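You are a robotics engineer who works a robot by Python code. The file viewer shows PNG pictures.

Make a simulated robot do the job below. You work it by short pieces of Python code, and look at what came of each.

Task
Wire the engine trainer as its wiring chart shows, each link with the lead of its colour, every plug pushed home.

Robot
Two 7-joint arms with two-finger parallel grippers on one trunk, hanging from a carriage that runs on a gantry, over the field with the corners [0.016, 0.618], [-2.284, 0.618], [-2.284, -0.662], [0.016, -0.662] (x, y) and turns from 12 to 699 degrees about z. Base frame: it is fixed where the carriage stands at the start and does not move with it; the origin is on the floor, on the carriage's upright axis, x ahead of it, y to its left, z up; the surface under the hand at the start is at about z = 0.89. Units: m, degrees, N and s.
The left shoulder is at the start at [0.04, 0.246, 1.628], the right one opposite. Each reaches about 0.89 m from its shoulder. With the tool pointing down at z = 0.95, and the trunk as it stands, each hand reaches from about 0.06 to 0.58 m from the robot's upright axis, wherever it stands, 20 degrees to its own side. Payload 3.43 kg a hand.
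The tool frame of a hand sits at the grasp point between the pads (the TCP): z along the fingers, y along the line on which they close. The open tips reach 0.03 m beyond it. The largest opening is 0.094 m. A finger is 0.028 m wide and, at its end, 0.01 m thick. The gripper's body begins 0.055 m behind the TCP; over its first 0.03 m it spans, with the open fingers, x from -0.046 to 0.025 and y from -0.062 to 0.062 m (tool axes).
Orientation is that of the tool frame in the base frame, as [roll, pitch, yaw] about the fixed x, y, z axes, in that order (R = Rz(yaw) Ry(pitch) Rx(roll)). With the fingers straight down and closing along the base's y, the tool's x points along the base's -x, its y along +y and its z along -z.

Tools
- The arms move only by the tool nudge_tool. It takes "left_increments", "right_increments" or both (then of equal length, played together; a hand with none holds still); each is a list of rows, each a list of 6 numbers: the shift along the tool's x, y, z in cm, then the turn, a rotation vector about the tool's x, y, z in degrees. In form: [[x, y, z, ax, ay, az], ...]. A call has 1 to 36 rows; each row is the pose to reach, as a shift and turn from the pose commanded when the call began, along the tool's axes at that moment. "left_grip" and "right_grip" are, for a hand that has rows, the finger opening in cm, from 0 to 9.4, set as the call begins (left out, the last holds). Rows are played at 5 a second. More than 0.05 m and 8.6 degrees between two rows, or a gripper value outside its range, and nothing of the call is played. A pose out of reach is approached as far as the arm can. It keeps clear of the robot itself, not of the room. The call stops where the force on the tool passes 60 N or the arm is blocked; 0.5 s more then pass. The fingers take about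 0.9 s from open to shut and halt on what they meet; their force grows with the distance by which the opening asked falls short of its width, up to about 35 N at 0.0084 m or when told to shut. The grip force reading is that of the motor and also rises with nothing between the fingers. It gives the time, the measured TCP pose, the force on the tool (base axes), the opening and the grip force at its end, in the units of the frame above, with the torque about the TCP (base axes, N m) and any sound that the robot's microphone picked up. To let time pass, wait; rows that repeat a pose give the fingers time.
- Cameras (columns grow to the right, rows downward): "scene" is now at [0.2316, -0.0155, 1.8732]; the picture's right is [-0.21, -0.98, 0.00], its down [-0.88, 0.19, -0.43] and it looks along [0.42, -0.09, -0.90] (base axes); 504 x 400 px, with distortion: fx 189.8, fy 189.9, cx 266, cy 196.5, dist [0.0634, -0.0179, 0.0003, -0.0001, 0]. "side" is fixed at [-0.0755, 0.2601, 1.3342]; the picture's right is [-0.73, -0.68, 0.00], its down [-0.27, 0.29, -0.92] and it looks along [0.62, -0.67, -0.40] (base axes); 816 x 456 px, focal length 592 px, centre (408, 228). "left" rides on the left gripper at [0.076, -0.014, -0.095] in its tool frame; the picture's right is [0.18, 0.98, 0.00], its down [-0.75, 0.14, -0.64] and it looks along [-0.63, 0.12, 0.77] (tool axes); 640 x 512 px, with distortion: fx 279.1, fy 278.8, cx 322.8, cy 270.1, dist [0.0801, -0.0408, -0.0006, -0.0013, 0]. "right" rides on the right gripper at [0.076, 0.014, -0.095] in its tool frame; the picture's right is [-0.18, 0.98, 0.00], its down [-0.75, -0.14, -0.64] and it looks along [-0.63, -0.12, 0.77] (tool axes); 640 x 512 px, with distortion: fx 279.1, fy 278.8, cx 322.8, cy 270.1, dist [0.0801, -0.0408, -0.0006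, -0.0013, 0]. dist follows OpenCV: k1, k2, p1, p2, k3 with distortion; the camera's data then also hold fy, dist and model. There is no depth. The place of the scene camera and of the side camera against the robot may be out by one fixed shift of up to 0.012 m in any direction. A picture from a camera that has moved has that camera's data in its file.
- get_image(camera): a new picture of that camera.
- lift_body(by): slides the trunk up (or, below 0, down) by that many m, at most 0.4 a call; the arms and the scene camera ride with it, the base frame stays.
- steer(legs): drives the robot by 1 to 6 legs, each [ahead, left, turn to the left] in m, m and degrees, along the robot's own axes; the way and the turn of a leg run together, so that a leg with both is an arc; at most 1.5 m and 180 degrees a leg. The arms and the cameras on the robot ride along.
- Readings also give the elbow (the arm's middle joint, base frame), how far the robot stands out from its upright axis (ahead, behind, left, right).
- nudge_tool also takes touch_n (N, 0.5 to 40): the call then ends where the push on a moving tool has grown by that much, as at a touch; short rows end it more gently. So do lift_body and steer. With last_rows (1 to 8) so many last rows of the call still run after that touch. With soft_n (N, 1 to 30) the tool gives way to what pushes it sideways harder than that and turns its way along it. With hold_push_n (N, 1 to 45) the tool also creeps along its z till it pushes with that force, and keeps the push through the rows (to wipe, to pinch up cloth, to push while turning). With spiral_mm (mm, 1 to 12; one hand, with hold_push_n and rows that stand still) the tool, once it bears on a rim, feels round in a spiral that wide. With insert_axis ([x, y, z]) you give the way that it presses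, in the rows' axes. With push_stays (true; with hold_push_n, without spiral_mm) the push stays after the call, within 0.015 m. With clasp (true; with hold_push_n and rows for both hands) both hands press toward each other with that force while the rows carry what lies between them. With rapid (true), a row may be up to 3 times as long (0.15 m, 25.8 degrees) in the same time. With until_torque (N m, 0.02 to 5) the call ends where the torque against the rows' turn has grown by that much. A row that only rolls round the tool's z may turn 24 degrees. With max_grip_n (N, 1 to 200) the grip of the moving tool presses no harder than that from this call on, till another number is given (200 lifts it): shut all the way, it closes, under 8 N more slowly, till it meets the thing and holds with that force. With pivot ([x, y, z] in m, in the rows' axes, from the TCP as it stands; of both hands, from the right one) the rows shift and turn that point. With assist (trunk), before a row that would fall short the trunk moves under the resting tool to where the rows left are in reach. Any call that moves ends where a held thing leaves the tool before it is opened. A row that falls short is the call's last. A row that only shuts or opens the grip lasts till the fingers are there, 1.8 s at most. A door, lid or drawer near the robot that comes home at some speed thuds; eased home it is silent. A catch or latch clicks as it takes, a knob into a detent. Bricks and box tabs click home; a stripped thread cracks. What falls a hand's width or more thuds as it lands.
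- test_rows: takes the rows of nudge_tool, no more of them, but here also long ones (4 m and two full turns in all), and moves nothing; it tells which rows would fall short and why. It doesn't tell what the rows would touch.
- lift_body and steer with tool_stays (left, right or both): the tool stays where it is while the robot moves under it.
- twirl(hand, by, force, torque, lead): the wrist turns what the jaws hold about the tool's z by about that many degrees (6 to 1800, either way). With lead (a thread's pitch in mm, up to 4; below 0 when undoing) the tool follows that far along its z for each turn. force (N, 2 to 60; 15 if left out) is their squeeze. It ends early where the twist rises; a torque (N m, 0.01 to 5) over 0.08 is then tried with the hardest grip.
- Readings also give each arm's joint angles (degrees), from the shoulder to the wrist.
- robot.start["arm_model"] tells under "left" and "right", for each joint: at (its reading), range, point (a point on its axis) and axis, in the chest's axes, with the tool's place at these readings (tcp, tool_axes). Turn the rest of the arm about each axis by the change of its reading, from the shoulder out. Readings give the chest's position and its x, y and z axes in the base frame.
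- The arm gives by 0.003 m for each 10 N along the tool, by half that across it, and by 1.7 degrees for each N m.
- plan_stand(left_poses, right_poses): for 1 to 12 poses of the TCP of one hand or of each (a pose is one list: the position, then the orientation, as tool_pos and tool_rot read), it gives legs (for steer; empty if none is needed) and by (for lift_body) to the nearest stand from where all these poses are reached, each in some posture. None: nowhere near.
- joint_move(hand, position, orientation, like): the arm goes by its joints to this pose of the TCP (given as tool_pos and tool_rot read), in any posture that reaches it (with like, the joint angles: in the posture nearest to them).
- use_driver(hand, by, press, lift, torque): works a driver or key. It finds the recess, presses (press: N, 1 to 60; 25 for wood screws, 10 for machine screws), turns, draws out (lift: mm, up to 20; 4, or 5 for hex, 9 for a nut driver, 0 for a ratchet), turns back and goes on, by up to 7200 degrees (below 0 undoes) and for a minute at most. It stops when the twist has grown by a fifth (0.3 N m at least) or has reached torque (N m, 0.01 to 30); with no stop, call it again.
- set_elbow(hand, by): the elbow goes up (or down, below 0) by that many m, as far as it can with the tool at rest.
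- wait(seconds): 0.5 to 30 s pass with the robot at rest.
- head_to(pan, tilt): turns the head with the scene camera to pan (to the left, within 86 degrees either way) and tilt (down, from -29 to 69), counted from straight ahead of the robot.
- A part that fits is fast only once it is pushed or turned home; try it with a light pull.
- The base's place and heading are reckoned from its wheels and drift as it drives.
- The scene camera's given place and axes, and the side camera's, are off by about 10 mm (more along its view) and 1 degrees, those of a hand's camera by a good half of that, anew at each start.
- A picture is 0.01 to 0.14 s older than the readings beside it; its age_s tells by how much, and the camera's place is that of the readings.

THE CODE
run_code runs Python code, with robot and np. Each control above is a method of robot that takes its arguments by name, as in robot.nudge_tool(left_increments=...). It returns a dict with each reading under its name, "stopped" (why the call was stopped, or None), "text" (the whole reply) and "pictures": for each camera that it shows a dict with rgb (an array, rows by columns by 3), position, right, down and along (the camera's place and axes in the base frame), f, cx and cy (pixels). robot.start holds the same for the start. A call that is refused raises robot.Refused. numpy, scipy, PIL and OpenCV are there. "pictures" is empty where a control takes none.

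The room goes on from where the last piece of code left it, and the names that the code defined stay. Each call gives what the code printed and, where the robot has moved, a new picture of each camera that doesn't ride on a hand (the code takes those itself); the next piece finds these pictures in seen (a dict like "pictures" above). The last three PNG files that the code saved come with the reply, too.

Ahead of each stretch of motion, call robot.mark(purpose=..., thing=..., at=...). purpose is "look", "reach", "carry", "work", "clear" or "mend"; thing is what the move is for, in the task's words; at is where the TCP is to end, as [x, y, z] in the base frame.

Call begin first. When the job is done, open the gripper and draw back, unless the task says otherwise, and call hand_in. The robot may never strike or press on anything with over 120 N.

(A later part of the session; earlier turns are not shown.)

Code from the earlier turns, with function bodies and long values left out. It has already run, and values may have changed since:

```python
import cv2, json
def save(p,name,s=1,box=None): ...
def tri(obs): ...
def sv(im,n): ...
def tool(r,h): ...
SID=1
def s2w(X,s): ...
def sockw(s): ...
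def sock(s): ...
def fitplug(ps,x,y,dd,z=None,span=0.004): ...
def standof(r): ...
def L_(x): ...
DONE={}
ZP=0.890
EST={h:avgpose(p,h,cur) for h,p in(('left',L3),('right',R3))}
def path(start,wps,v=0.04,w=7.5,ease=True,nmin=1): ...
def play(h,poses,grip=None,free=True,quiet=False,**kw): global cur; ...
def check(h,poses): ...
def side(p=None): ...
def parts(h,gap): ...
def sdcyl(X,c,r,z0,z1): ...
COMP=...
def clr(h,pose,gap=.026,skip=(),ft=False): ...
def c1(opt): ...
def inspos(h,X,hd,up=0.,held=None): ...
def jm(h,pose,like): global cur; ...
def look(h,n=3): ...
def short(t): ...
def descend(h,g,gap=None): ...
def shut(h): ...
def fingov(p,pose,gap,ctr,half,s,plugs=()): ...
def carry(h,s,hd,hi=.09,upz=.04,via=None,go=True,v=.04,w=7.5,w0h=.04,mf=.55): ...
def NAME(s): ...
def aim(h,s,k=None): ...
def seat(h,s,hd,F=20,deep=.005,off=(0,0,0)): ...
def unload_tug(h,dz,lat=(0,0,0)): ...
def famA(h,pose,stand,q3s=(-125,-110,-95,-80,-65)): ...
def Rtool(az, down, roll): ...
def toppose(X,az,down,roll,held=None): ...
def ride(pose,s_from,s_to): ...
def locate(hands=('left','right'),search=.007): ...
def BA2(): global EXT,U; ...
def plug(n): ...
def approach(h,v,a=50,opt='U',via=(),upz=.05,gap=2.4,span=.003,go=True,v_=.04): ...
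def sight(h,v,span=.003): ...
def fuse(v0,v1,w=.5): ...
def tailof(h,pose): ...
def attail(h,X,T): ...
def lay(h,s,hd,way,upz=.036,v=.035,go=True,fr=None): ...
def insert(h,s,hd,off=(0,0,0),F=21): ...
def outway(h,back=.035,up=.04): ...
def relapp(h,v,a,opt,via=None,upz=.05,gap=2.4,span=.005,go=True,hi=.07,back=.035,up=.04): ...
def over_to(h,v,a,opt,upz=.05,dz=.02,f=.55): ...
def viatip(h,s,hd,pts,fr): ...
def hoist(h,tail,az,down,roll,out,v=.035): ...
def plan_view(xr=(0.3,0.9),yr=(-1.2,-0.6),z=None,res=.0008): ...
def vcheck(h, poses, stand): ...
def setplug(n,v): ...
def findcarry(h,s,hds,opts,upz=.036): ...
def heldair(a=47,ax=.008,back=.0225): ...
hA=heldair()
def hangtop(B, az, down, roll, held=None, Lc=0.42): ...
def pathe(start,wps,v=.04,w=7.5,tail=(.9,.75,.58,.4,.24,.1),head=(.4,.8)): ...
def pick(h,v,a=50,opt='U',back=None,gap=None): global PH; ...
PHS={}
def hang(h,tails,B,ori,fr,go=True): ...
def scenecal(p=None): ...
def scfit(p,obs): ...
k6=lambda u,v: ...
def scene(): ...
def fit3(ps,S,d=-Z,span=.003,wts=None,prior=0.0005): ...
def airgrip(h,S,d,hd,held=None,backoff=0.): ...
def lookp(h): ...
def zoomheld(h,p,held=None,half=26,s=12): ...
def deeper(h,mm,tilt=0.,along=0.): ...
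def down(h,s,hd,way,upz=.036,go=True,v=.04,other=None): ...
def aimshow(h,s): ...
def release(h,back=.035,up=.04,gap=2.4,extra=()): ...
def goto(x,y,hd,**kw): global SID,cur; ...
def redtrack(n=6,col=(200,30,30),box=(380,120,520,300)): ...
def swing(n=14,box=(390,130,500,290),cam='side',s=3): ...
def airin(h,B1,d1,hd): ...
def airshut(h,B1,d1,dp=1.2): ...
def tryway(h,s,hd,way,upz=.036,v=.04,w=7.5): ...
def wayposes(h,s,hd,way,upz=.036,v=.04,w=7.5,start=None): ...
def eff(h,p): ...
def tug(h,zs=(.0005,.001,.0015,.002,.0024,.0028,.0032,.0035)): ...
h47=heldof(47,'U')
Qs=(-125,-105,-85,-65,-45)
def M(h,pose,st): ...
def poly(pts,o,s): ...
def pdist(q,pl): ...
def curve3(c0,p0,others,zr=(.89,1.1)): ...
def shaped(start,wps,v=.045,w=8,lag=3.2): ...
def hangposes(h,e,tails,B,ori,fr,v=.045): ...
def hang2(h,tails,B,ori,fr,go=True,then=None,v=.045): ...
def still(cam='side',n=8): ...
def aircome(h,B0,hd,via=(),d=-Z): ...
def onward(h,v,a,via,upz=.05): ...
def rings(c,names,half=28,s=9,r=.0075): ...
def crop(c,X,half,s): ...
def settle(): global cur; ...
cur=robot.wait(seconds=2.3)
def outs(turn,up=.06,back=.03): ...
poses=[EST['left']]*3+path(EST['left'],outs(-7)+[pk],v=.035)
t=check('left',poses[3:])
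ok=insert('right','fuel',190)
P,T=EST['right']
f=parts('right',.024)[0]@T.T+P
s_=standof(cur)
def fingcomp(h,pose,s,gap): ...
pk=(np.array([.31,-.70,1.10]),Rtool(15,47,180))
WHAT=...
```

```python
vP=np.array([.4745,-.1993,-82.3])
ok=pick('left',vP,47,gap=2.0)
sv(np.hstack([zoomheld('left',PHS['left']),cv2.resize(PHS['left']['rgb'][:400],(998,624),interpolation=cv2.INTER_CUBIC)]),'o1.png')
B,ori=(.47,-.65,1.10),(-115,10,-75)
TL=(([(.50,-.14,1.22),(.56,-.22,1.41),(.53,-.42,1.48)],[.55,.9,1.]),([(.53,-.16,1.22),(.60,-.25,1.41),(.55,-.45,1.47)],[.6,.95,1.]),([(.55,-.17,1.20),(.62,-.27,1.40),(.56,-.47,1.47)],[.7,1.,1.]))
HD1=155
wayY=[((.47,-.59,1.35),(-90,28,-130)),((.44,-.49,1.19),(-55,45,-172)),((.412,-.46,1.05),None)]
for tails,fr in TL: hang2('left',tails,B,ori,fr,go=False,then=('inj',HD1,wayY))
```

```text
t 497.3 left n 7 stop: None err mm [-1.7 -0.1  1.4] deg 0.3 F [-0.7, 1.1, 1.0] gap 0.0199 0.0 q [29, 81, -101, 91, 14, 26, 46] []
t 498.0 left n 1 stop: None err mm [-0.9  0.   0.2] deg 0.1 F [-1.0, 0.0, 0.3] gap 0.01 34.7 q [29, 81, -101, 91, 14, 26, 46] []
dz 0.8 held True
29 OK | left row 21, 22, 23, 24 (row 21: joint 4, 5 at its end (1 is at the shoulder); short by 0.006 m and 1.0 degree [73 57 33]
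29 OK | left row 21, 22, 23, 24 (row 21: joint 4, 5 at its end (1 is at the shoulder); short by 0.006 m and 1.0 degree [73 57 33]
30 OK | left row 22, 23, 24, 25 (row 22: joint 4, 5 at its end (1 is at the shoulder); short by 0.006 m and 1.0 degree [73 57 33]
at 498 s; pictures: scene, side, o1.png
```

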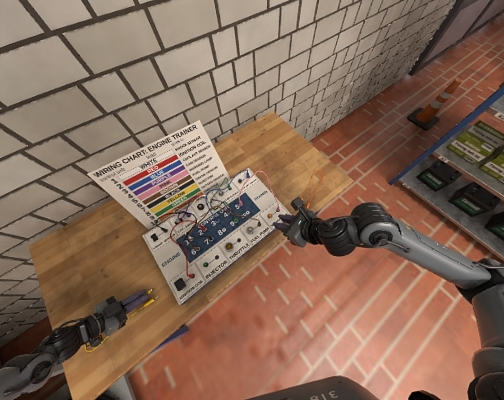

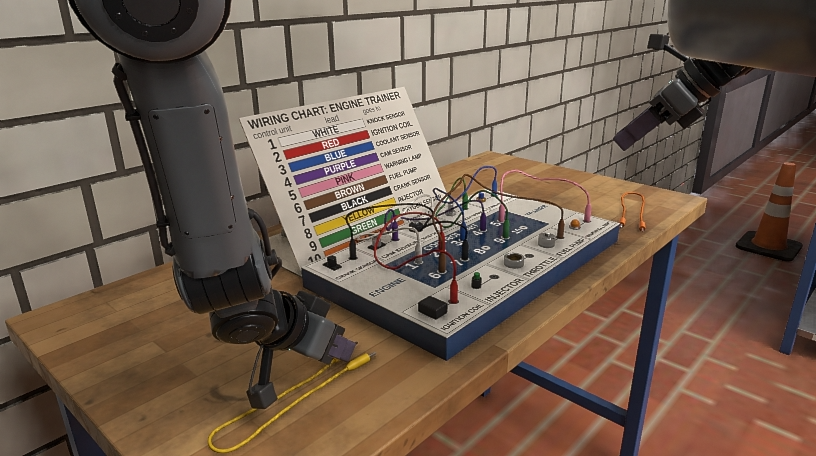

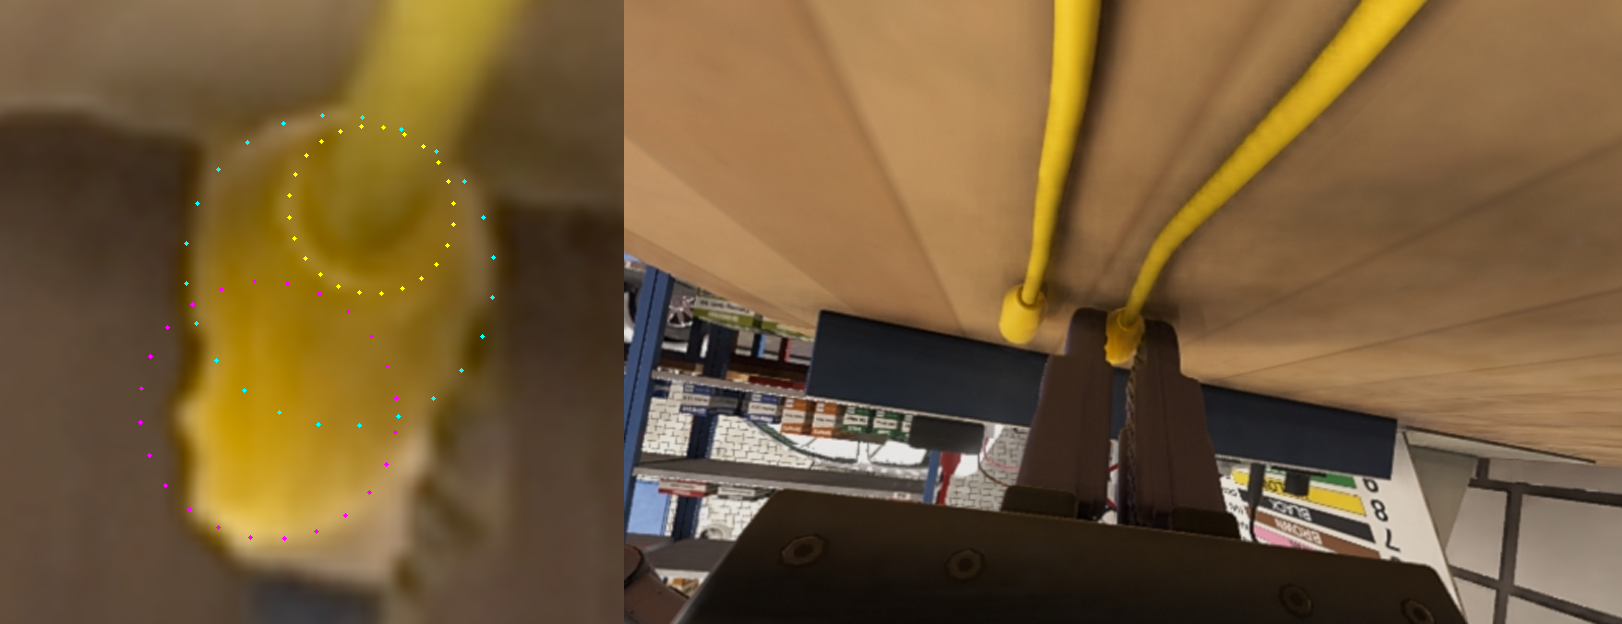

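```python
def hang2(h,tails,B,ori,fr,go=True,then=None,v=.045):
    poses=hangposes(h,EST[h],tails,B,ori,fr,v); t=check(h,poses); cl=np.min([clr(h,p,.01) for p in poses],0); t2='every'
    if then:
        ps,fin=wayposes(h,*then,start=poses[-1]); k=35-len(poses); t2=check(h,poses+[ps[int(i)] for i in np.linspace(0,len(ps)-1,k+1)[1:].round()]+[fin])
    print(len(poses),short(t),'|',short(t2),cl)
    if go and t.startswith('every') and t2.startswith('every') and cl.min()>3:
        robot.mark(purpose='carry',thing=WHAT.split(',')[0]+', lifted to hang its other plug before the free hand',at=L_(poses[-1][0])); play(h,poses); return True
B=(.48,-.66,1.105)
for wayY in([((.49,-.61,1.33),(-90,25,-125)),((.48,-.53,1.17),(-55,40,-168)),((.425,-.472,1.06),None)],
            [((.47,-.62,1.32),(-95,20,-115)),((.45,-.53,1.15),(-60,32,-160)),((.415,-.47,1.05),(-35,42,-178))]):
    for tails,fr in TL: hang2('left',tails,B,ori,fr,go=False,then=('inj',HD1,wayY))
cS=side(); cRa=lookp('right'); save(cS,'s.png',6,(400,140,600,290)); save(cRa,'r.png',3,(60,0,400,220))
```

```text
29 OK | OK [73 57 33]
29 OK | OK [73 57 33]
30 OK | OK [73 57 33]
29 OK | OK [73 57 33]
29 OK | OK [73 57 33]
30 OK | OK [73 57 33]
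x [('8', [0.4, 0.7]), ('10', [0.1, 0.3]), ('inj', [0.3, 0.8]), ('thr', [0.1, 0.8])]
pnp shift mm [-0.49  0.55 -0.18] deg [0.03 0.03 0.07] rms px 0.05
at 498 s; pictures: scene, side, s.png, r.png
```

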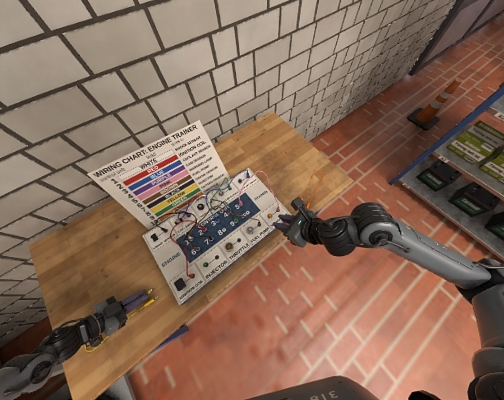

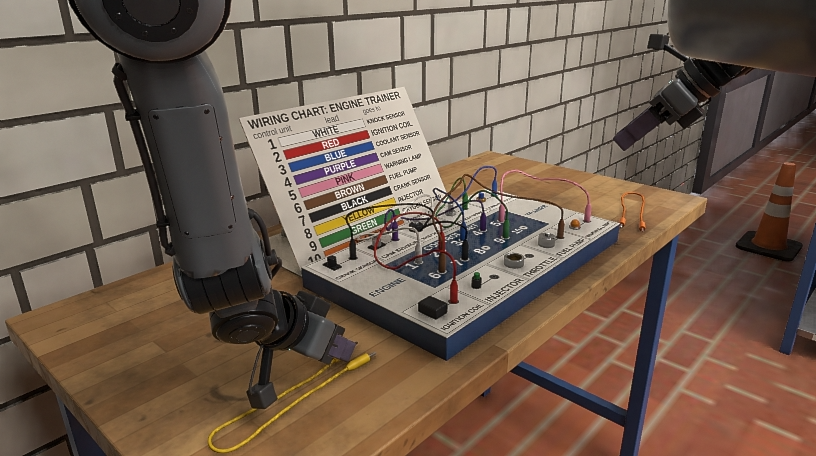

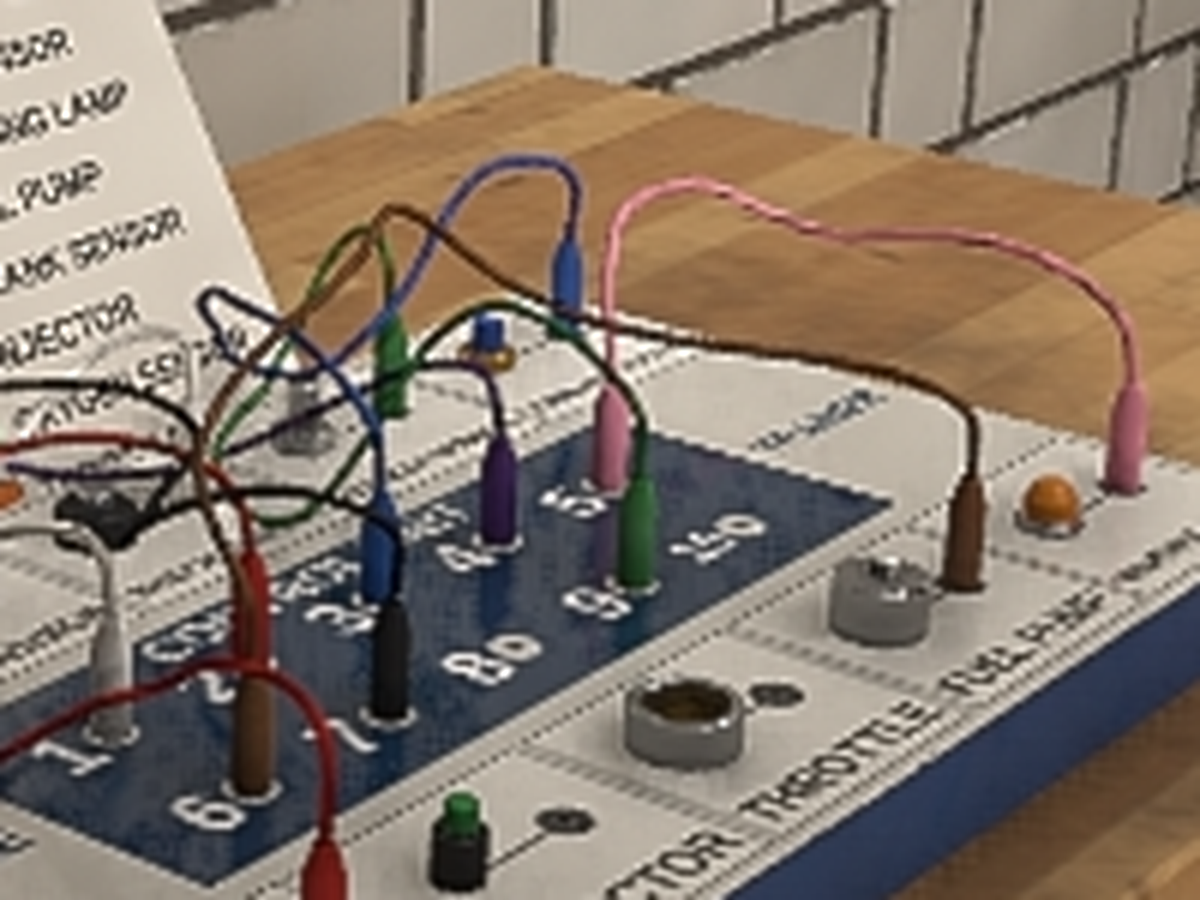

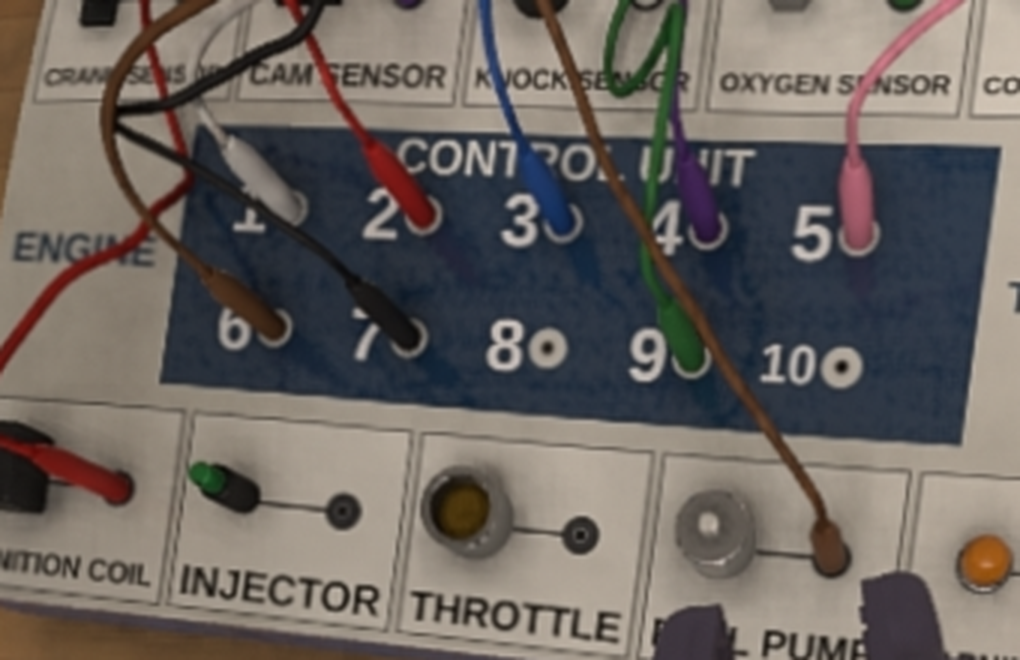

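```python
wayY=[((.47,-.62,1.32),(-95,20,-115)),((.455,-.535,1.15),(-60,32,-160)),((.417,-.472,1.05),(-35,42,-178))]
if hang2('left',[(.54,-.17,1.20),(.61,-.27,1.41),(.55,-.47,1.50)],(.475,-.66,1.115),ori,[.7,1.,1.],then=('inj',HD1,wayY)): print(still())
```

```text
31 OK | OK [73 57 33]
t 504.5 left n 31 stop: None err mm [-0.3  0.8  0.1] deg 0.2 F [-0.1, 0.2, 0.1] gap 0.01 35.3 q [-47, 142, 51, 114, 21, 20, 40] []
261.7
at 506 s; pictures: scene, side
```

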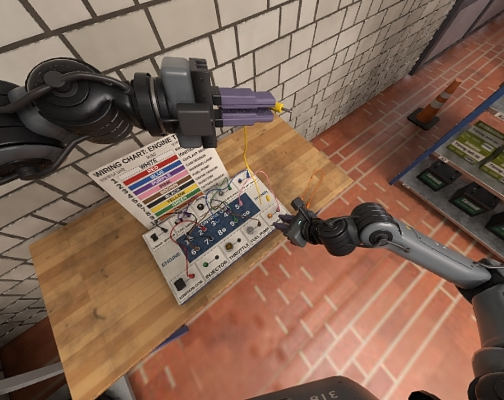

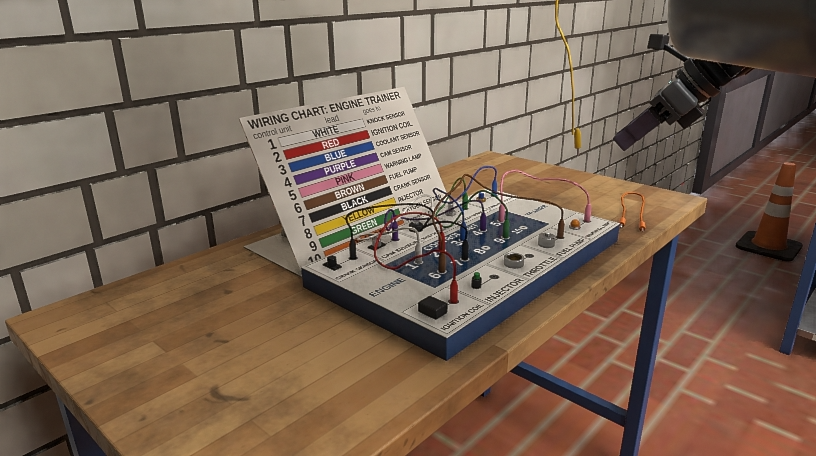

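```python
if settle():
    cur=robot.wait(seconds=2); print(still())
    cS0=side(); cR0=lookp('right'); Bg=np.array([.452,-.678,1.048])
    sv(np.hstack([crop(cS0,Bg,35,10),crop(cR0,Bg,70,5)]),'o1.png')
    ps,fin=wayposes('left','inj',HD1,wayY); print(short(check('left',ps+[fin])))
```

```text
232.8 254.6 42.8 4.8 4.9
x [('8', [0.4, 0.7]), ('10', [0.2, 0.3]), ('inj', [0.4, 0.8]), ('thr', [0.2, 0.7])]
pnp shift mm [ 0.09 -0.19  0.05] deg [0.02 0.01 0.05] rms px 0.03
origin [514 115] scale 10
origin [263 -34] scale 5
left row 13, 14, 15, 16, 17, 18, 19, 20 (row 13: joint 1, 2 at its end (1 is at the shoulder); short by 0.01 m and 2.0 degrees
at 519 s; pictures: scene, side, o1.png
```

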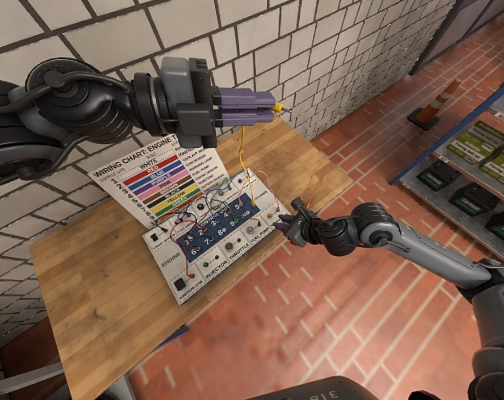

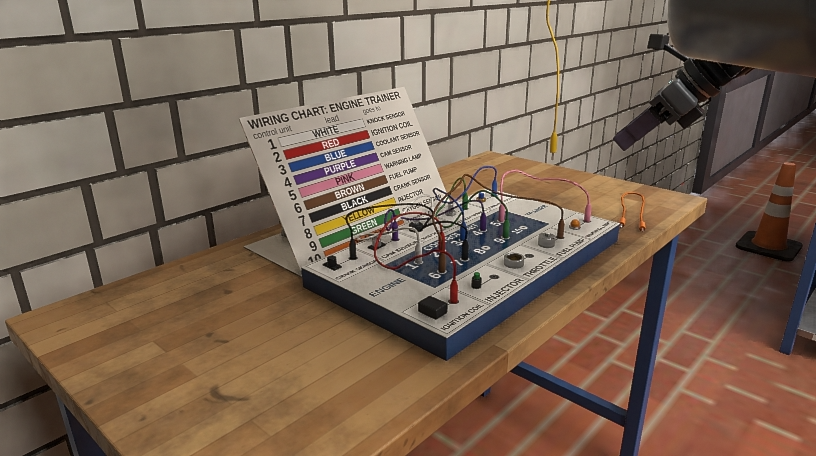

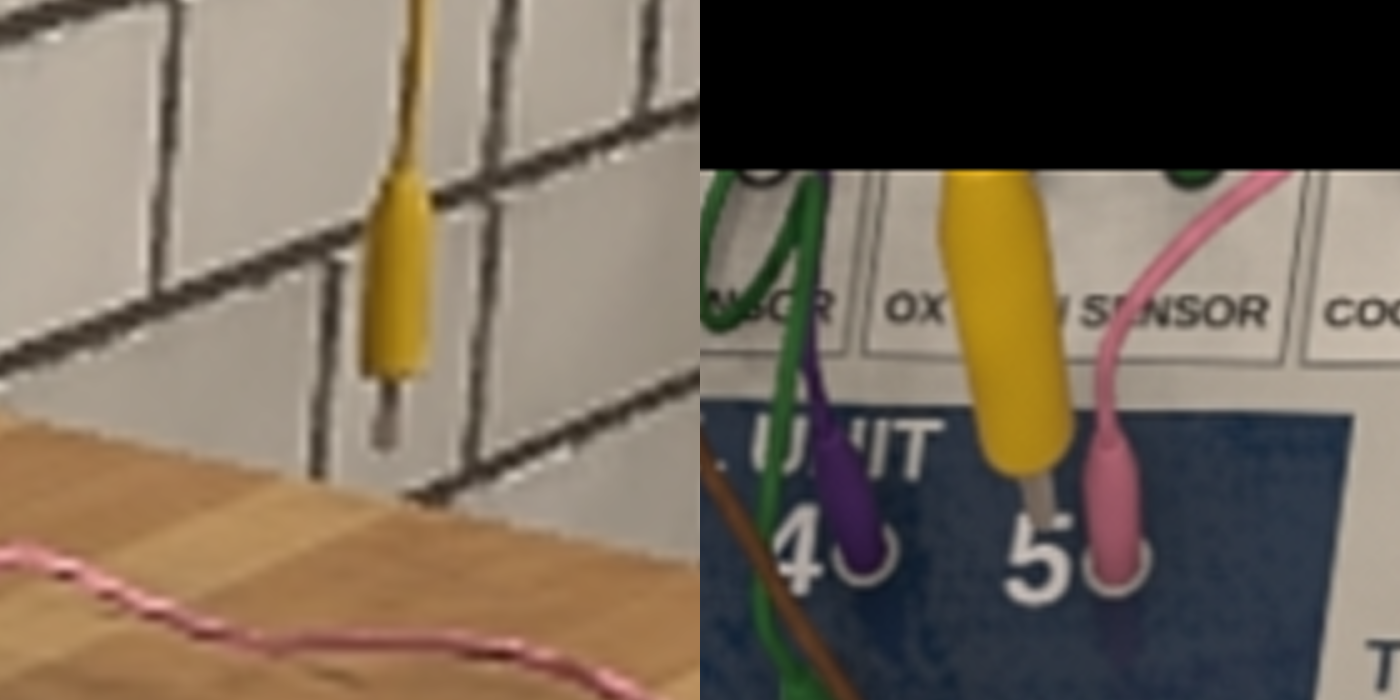

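```python
B0,e_=tri([(cS0,(552.85,152.05)),(cR0,(327.8,53.6))]); print(B0,e_)
HD2=205; WHAT='yellow lead, second plug'
B1,d1=aircome('right',B0,HD2)
```

```text
[ 0.4428 -0.6757  1.0459] [array([-0., -0.]), array([0. , 0.2])]
3 OK [120 175 268]
t 520.5 right n 3 stop: None err mm [-1.2  0.1  0.9] deg 0.2 F [-1.1, 0.1, -0.5] gap 0.0405 0.1 q [25, 46, -40, 121, -56, -31, -111] []
x [('8', [-2.4, -1.1]), ('10', [-2.7, -0.6]), ('inj', [-1.8, -1.2]), ('thr', [-2.1, -0.8])]
pnp shift mm [ 1.84 -0.26  1.17] deg [ 0.03 -0.04  0.13] rms px 0.03
[ 0.4434 -0.676   1.0471] [-0.005  -0.0295 -0.9996] [ 0.6 -0.3  1.3]
at 520 s; pictures: scene, side, o1.png, r.png
```

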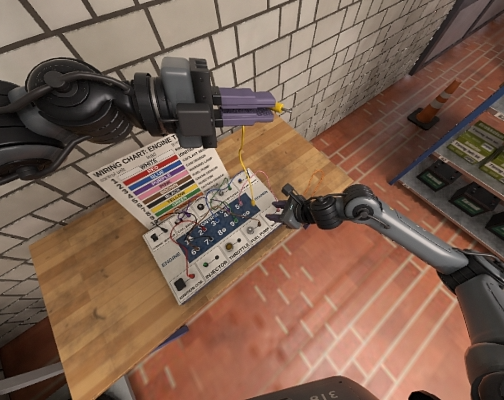

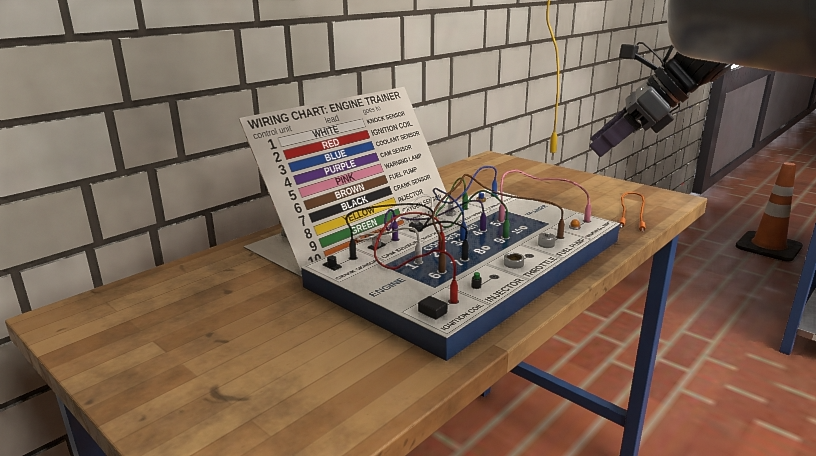

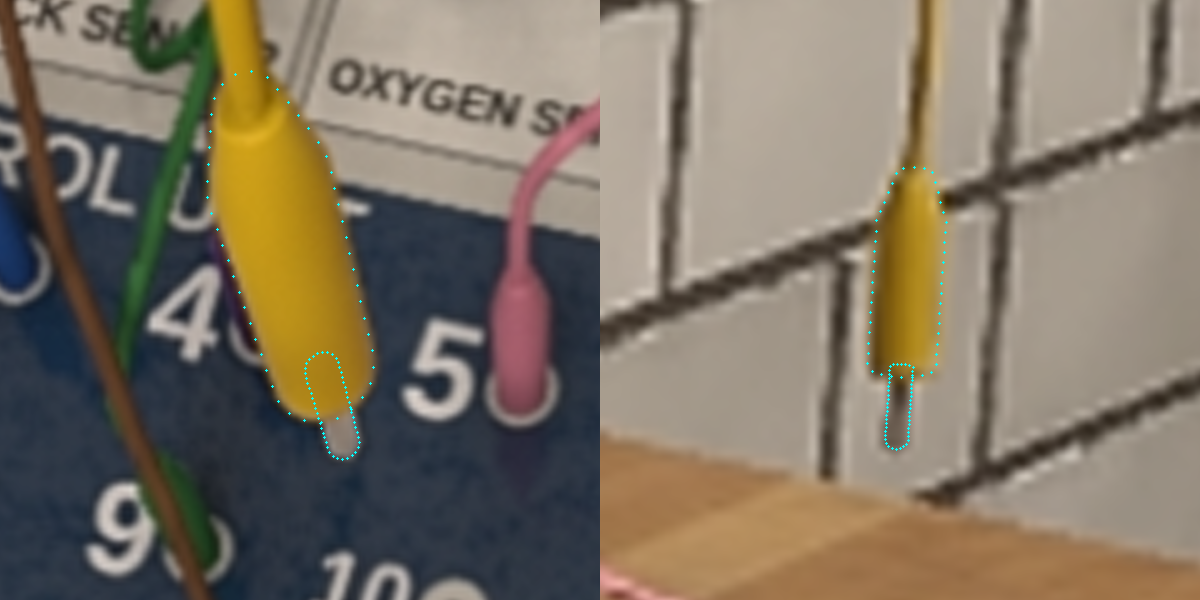

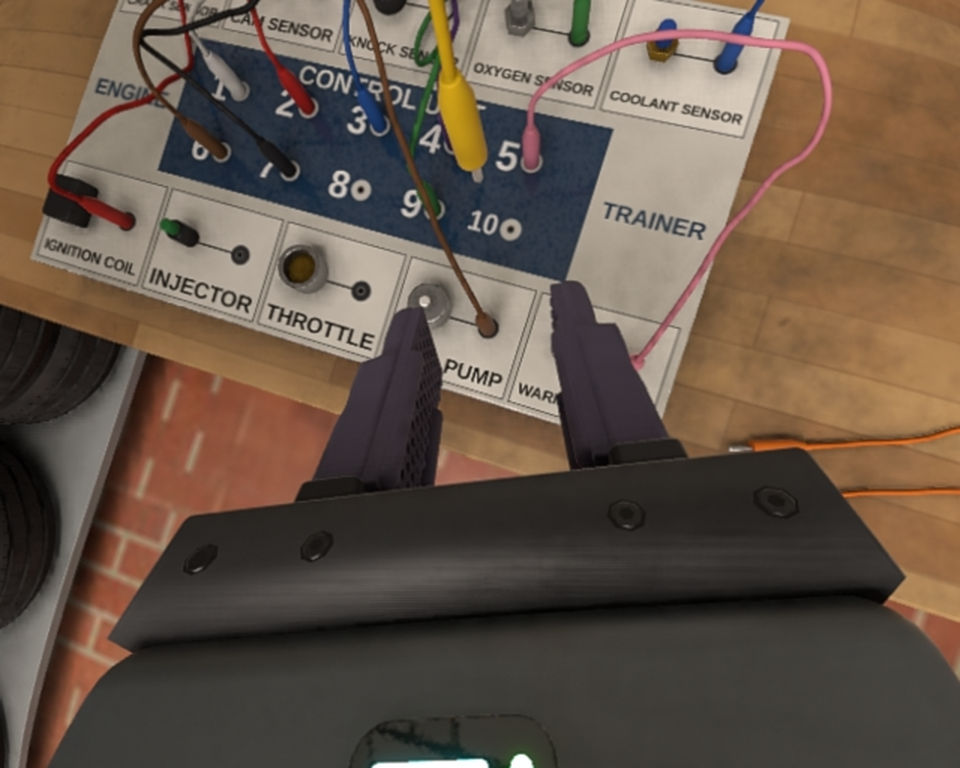

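```python
c2=airin('right',B1,d1,HD2)
```

```text
t 522.1 right n 6 stop: None err mm [-2.6  0.2  0. ] deg 0.2 F [-0.4, -0.2, 0.7] gap 0.0262 0.0 q [34, 34, -45, 111, -59, -36, -111] []
x [('8', [-1.2, 0.2]), ('10', [-1.5, -0.1]), ('inj', [-1.1, 0.5]), ('thr', [-1.4, 0.3])]
pnp shift mm [ 0.41  0.17 -0.42] deg [0.01 0.01 0.08] rms px 0.04
in tool mm [-6.7  0.5 41. ] [-0.682  0.003  0.732] want (array([-0.0078,  0.    ,  0.0408]), array([-0.682 ,  0.    ,  0.7314]))
at 522 s; pictures: scene, side, o1.png
```

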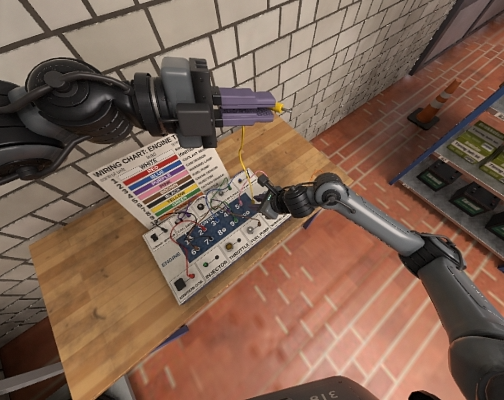

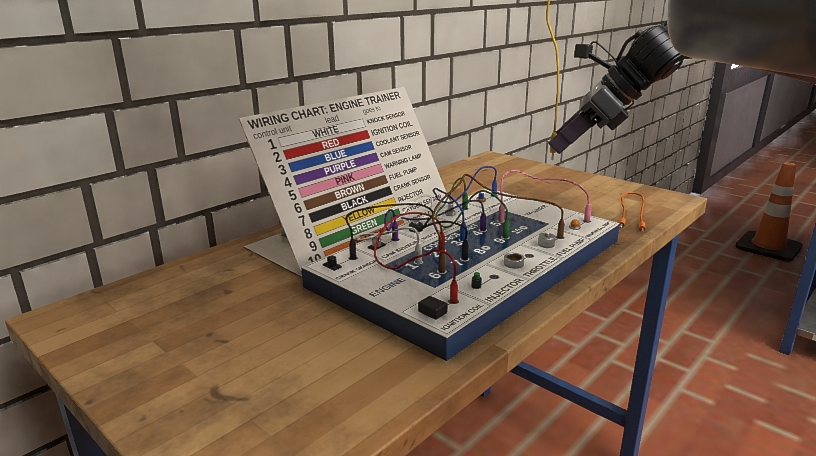

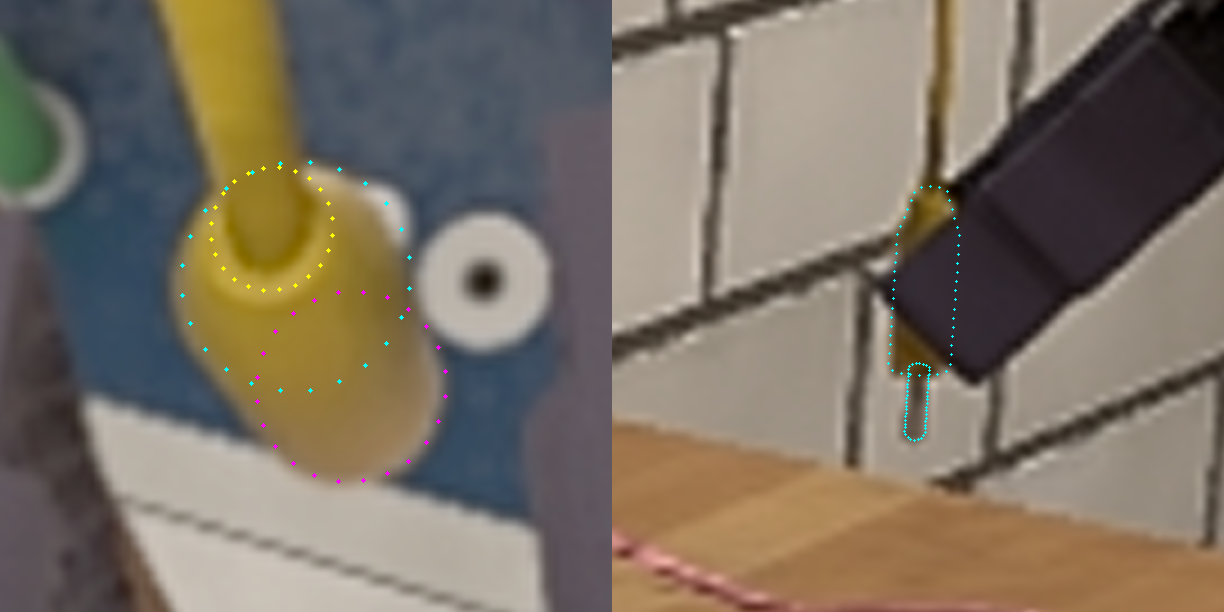

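```python
print(airshut('right',B1,d1,1.0)); WHAT='yellow lead, first plug'; print('now',round(eff('left',EST['left']),3))
cands=[]
for x2,y2,z2,o2 in((.49,-.39,1.17,(-85,22,-125)),(.48,-.40,1.18,(-87,20,-122)),(.48,-.385,1.16,(-85,22,-125)),(.47,-.41,1.17,(-90,18,-120)),(.46,-.40,1.15,(-85,20,-125))):
  for HD1 in(152,158):
    way=[((.45,-.54,1.32),(-102,16,-98)),((x2,y2,z2),o2),((.425,-.445,1.06),(-45,40,-168))]; cands.append((HD1,way))
    ps,fin=wayposes('left','inj',HD1,way); print(len(cands)-1,HD1,len(ps),short(check('left',ps[:35]+[fin])),round(max(eff('left',p) for p in ps[4:]),3),np.min([clr('left',p,.01) for p in ps],0))
```

```text
t 522.8 right n 1 stop: None err mm [-1.6  0.2  0.4] deg 0.1 F [0.0, 0.3, 0.2] gap 0.0107 34.5 q [34, 34, -45, 111, -59, -36, -111] []
True
now 0.429
0 152 22 OK 0.389 [ 17  77 156]
1 158 22 OK 0.389 [ 18  81 157]
2 152 22 OK 0.382 [ 17  77 156]
3 158 22 OK 0.381 [ 18  81 157]
4 152 22 OK 0.388 [ 17  77 156]
5 158 22 OK 0.389 [ 18  81 157]
6 152 22 OK 0.366 [ 17  77 156]
7 158 22 OK 0.366 [ 18  81 157]
8 152 22 OK 0.37 [ 17  77 156]
9 158 22 OK 0.371 [ 18  81 157]
at 523 s; pictures: scene, side, o1.png
```

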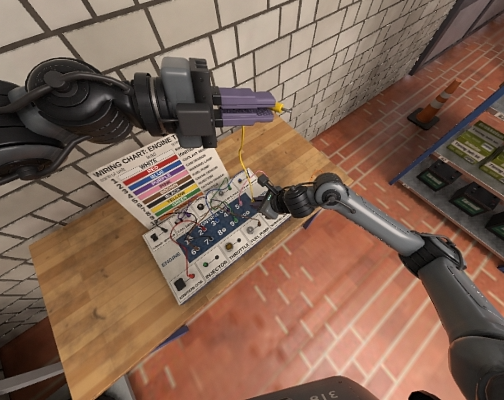

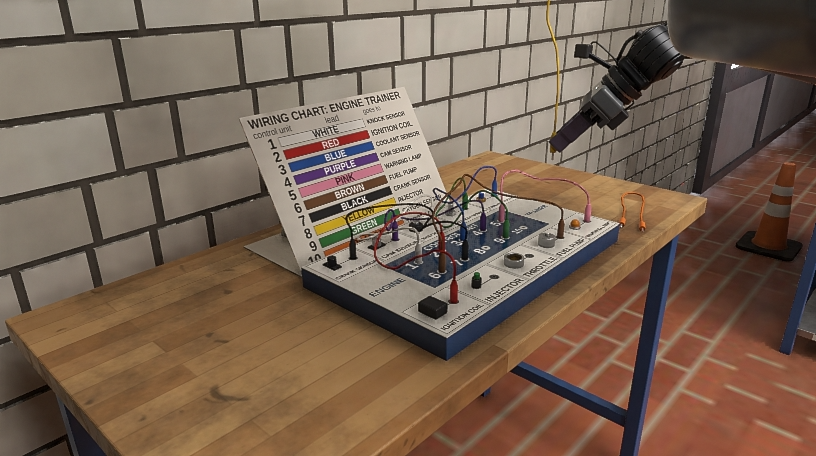

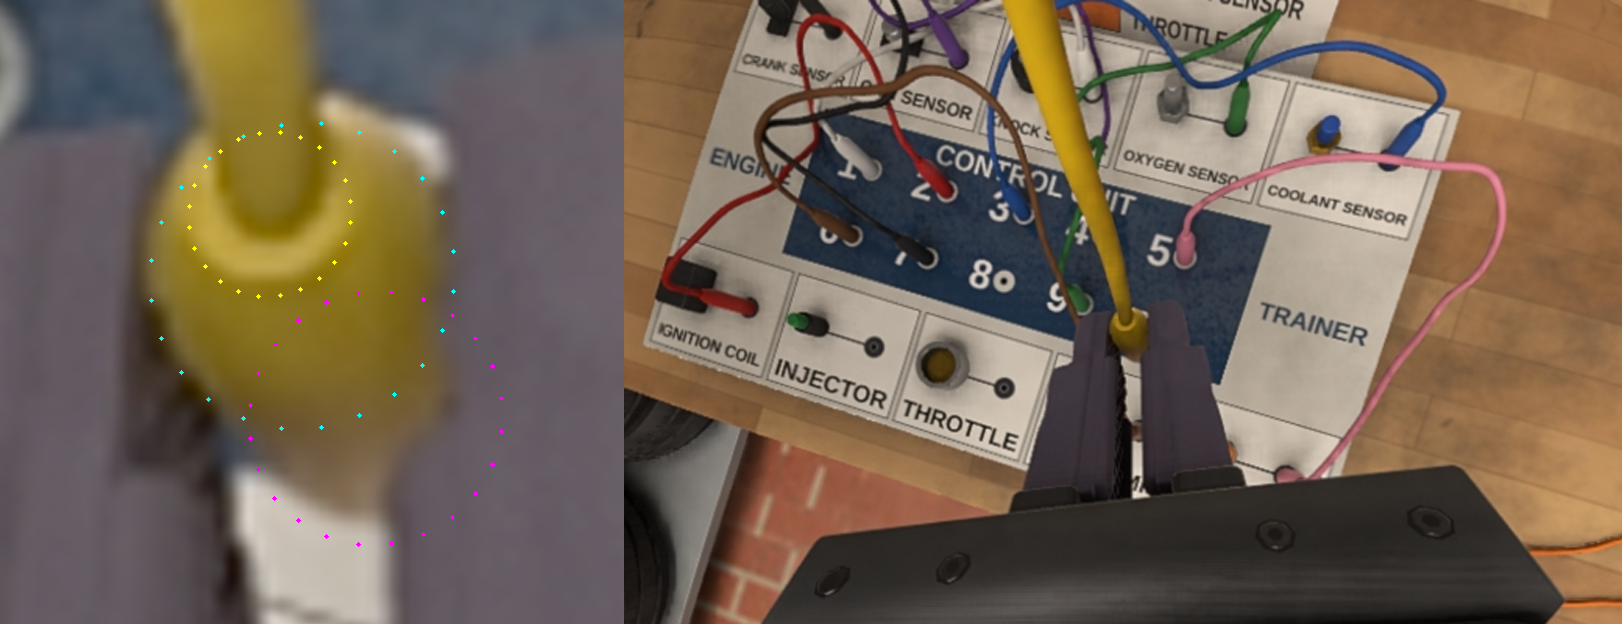

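```python
deeper('right',-.8); HD1=155
if down('left','inj',HD1,cands[2][1]): p=aimshow('left','inj')
```

```text
22 OK hand clear [ 18  79 156] to other hand 0.151 span [0.39 0.34 0.3  0.27 0.27 0.29 0.29 0.27 0.24 0.23 0.24]
t 527.7 left n 22 stop: None err mm [-0.4 -0.   0.3] deg 0.3 F [0.7, 0.9, 1.0] gap 0.01 35.1 q [-1, 33, -68, 120, 68, -57, -172] []
x [('8', [-1.3, 1.0]), ('10', [-1.5, 1.0]), ('thr', [-1.4, 1.0])]
pnp shift mm [ 0.96 -1.01 -0.2 ] deg [ 0.02  0.02 -0.01] rms px 0.01
tip - socket mm [ 0.4 -0.8 21.2] lean deg 0.1
at 528 s; pictures: scene, side, o1.png, r.png, s.png
```

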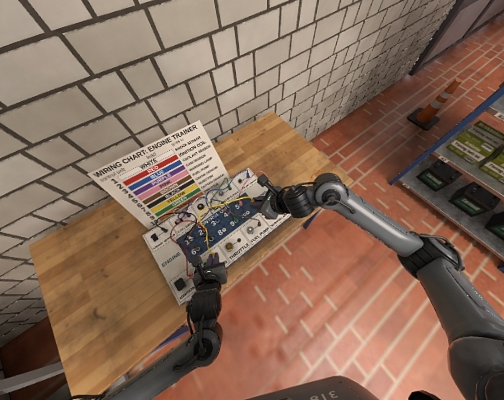

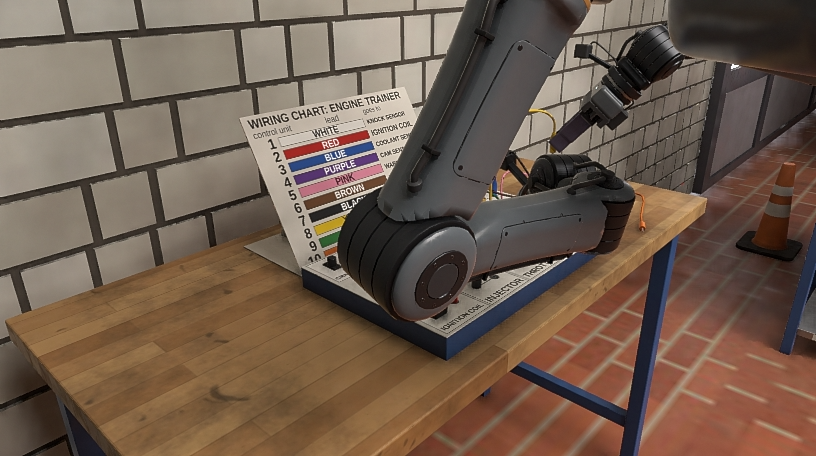

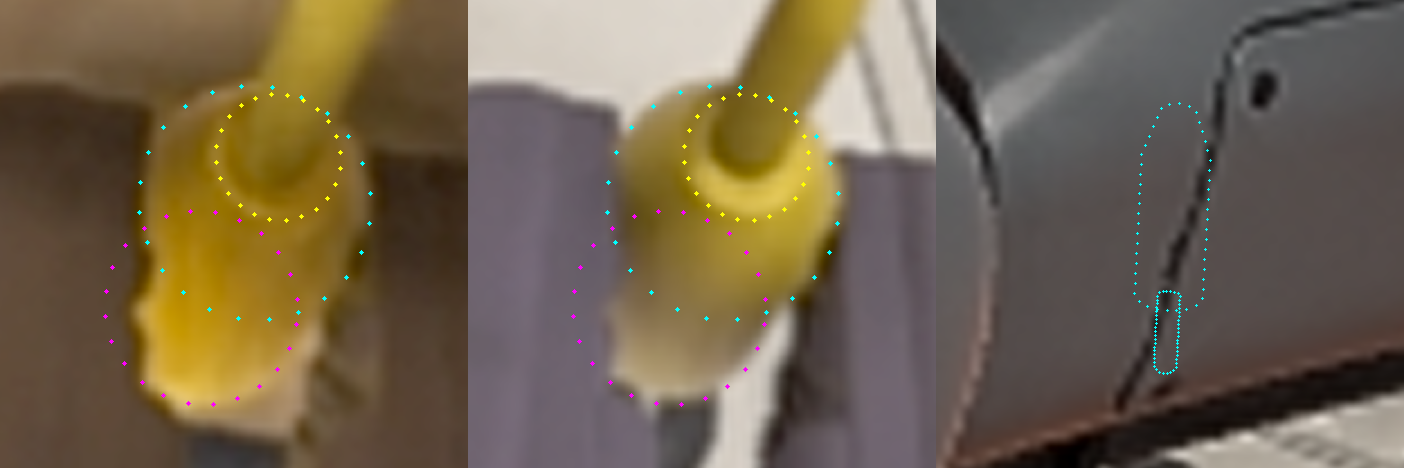

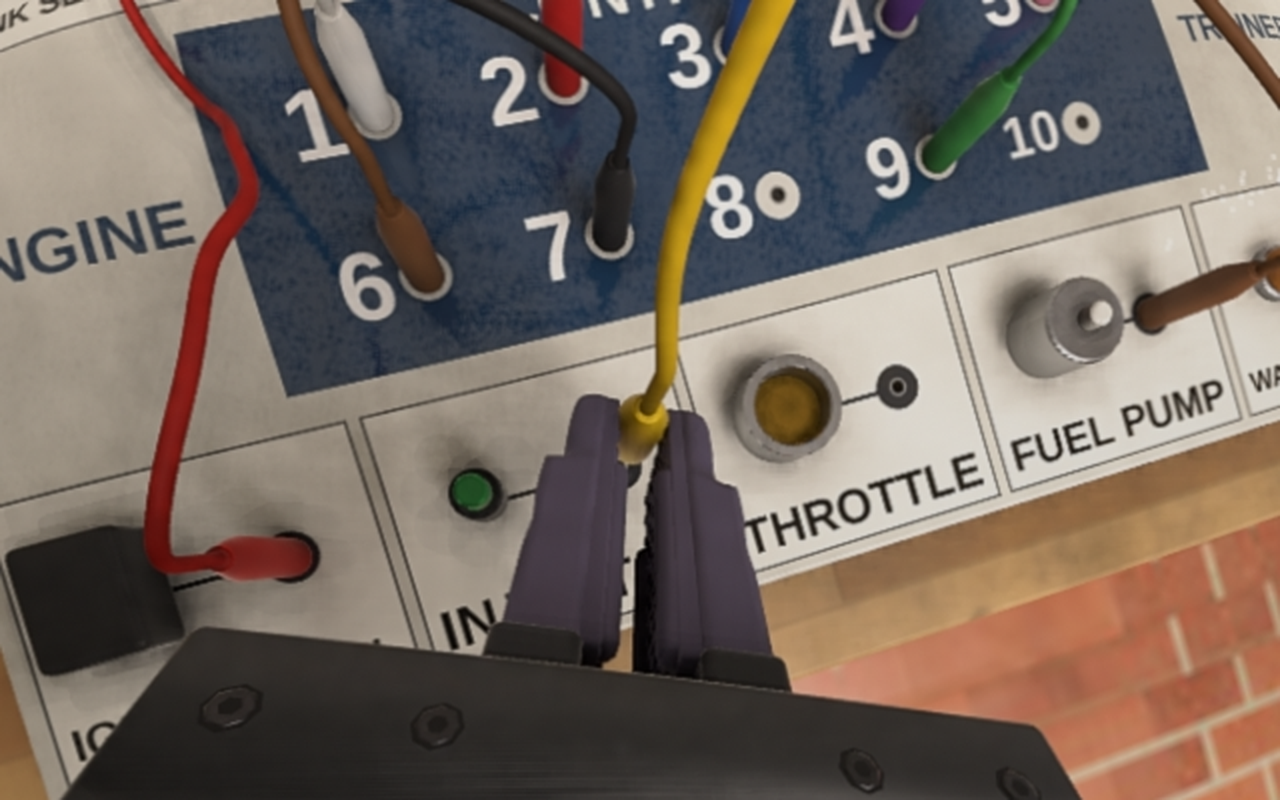

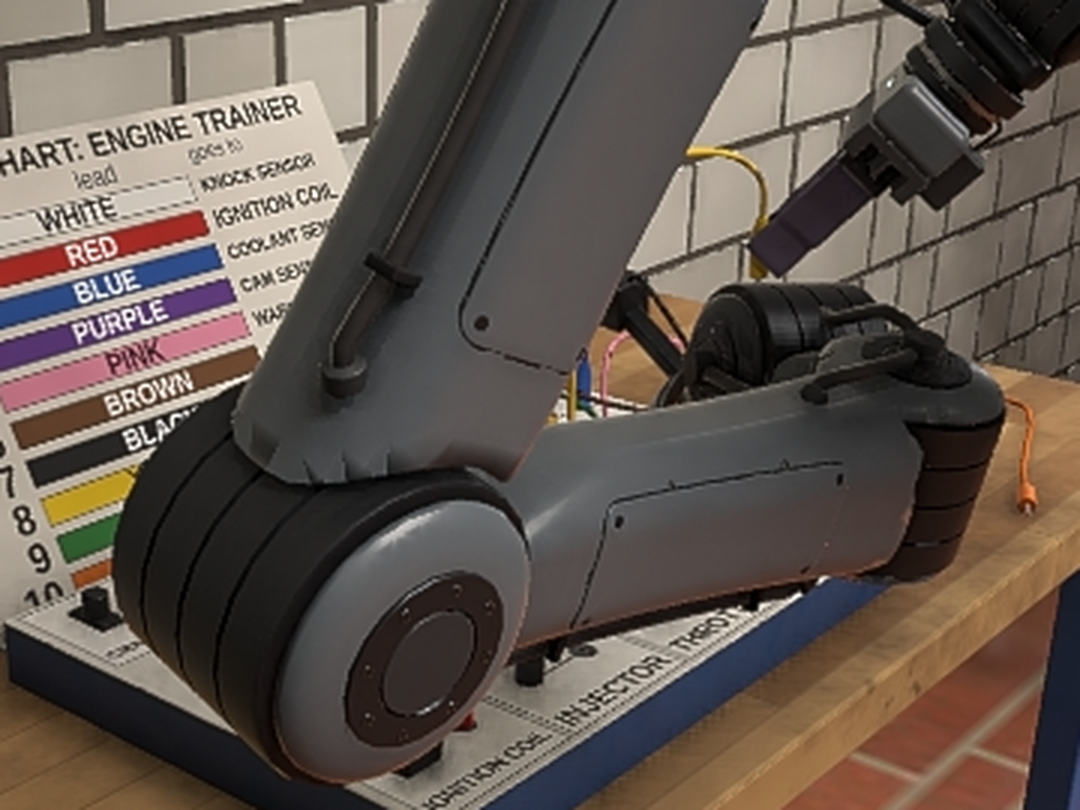

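```python
X=sock('inj'); X[2]=ZP
tp=[inspos('left',X,HD1,u) for u in(.025,.016)]+[inspos('left',X+d,HD1,.015) for d in([.004,0,0],[0,.004,0],[-.004,0,0],[0,-.004,0])]+[inspos('left',X,HD1,u) for u in(.005,-.006)]
t=check('left',tp); print(t,cur['left_elbow'])
if t.startswith('every'):
    ok=insert('left','inj',HD1); print(ok,cur['left_joint angles'])
```

```text
every row is in reach [0.2455, -0.075, 1.1198]
t 529.1 left n 4 stop: None err mm [-1.2  0.7  1.2] deg 0.1 F [-1.0, 0.0, -0.5] gap 0.01 34.9 q [-2, 34, -68, 117, 63, -55, -167] []
t 533.8 press: stopped in row 3 (left hand): it sank and bears again, or is held from two sides; the commanded pose is now the measured one F [0.1, -0.4, 0.0] tq [-0.05, -0.01, 0.01] gap 0.01 shoulder mm 0.8 {'left_mean force': [-1.4, 0.63, 6.87], 'right_mean force': [-0.04, 0.11, -0.11], 'the left tool went since the first touch': [-0.0007, 0.0001, -0.0075], 'heard': 'snap', 'stopped in row 3 (left hand)': 'it sank and bears again, or is held from two sides; the commanded pose is now the measured one'}
x [('8', [-0.1, 0.3]), ('10', [-0.4, 0.4]), ('thr', [-0.2, 0.4])]
pnp shift mm [-0.03 -0.36 -0.06] deg [-0.04 -0.02  0.09] rms px 0.02
seated: shoulder - socket mm [ 0.8 -0.4  0.1] in tool y -0.02
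t 535.0 tug: stopped in row 4 ( F [0.4, -0.5, -0.6] rose mm 0.0 None None
True [-2.7, 33.3, -68.9, 113.3, 62.1, -48.6, -162.8]
at 535 s; pictures: scene, side
```

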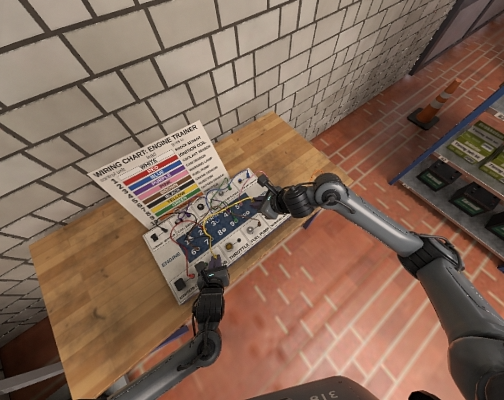

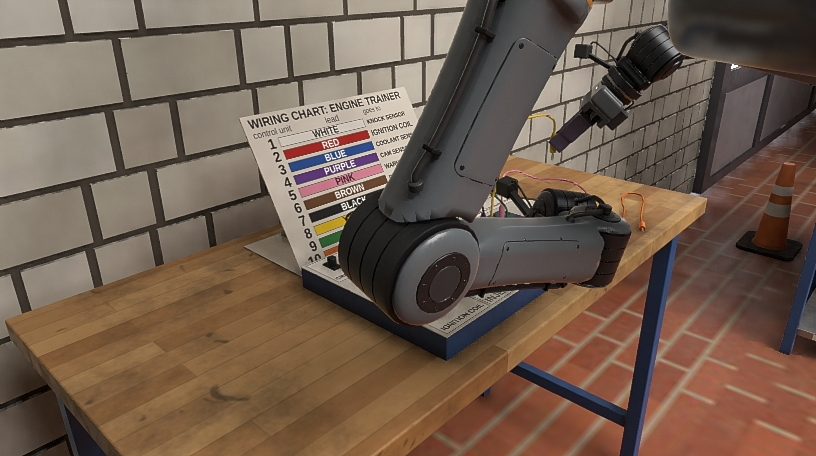

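```python
done=False
for pk in((np.array([.45,-.31,1.10]),Rtool(-55,44,180)),(np.array([.48,-.33,1.10]),Rtool(-60,44,-170)),(np.array([.50,-.30,1.08]),Rtool(-60,44,-160))):
    if release('left',back=.03,up=.04,gap=2.1,extra=[pk]): done=True; break
if done:
    cLa=lookp('left'); cRa=lookp('right'); cS=side()
    save(cLa,'o1.png',2,(0,0,640,400)); save(cRa,'r.png',4,(80,0,400,260)); save(cS,'s.png',6,(400,100,600,290))
```

```text
left row 3, 4, 6, 7, 8, 9, 10 (row 3: joint 5, 7 at its end (1 is at the shoulder); short by 0.023 m and 0.0 degree
left row 3, 4, 6, 7, 8, 9 (row 3: joint 5, 7 at its end (1 is at the shoulder); short by 0.024 m and 0.0 degree
left row 3, 4 (row 3: joint 5, 7 at its end (1 is at the shoulder); short by 0.022 m and 0.0 degree
at 535 s; pictures: scene, side
```

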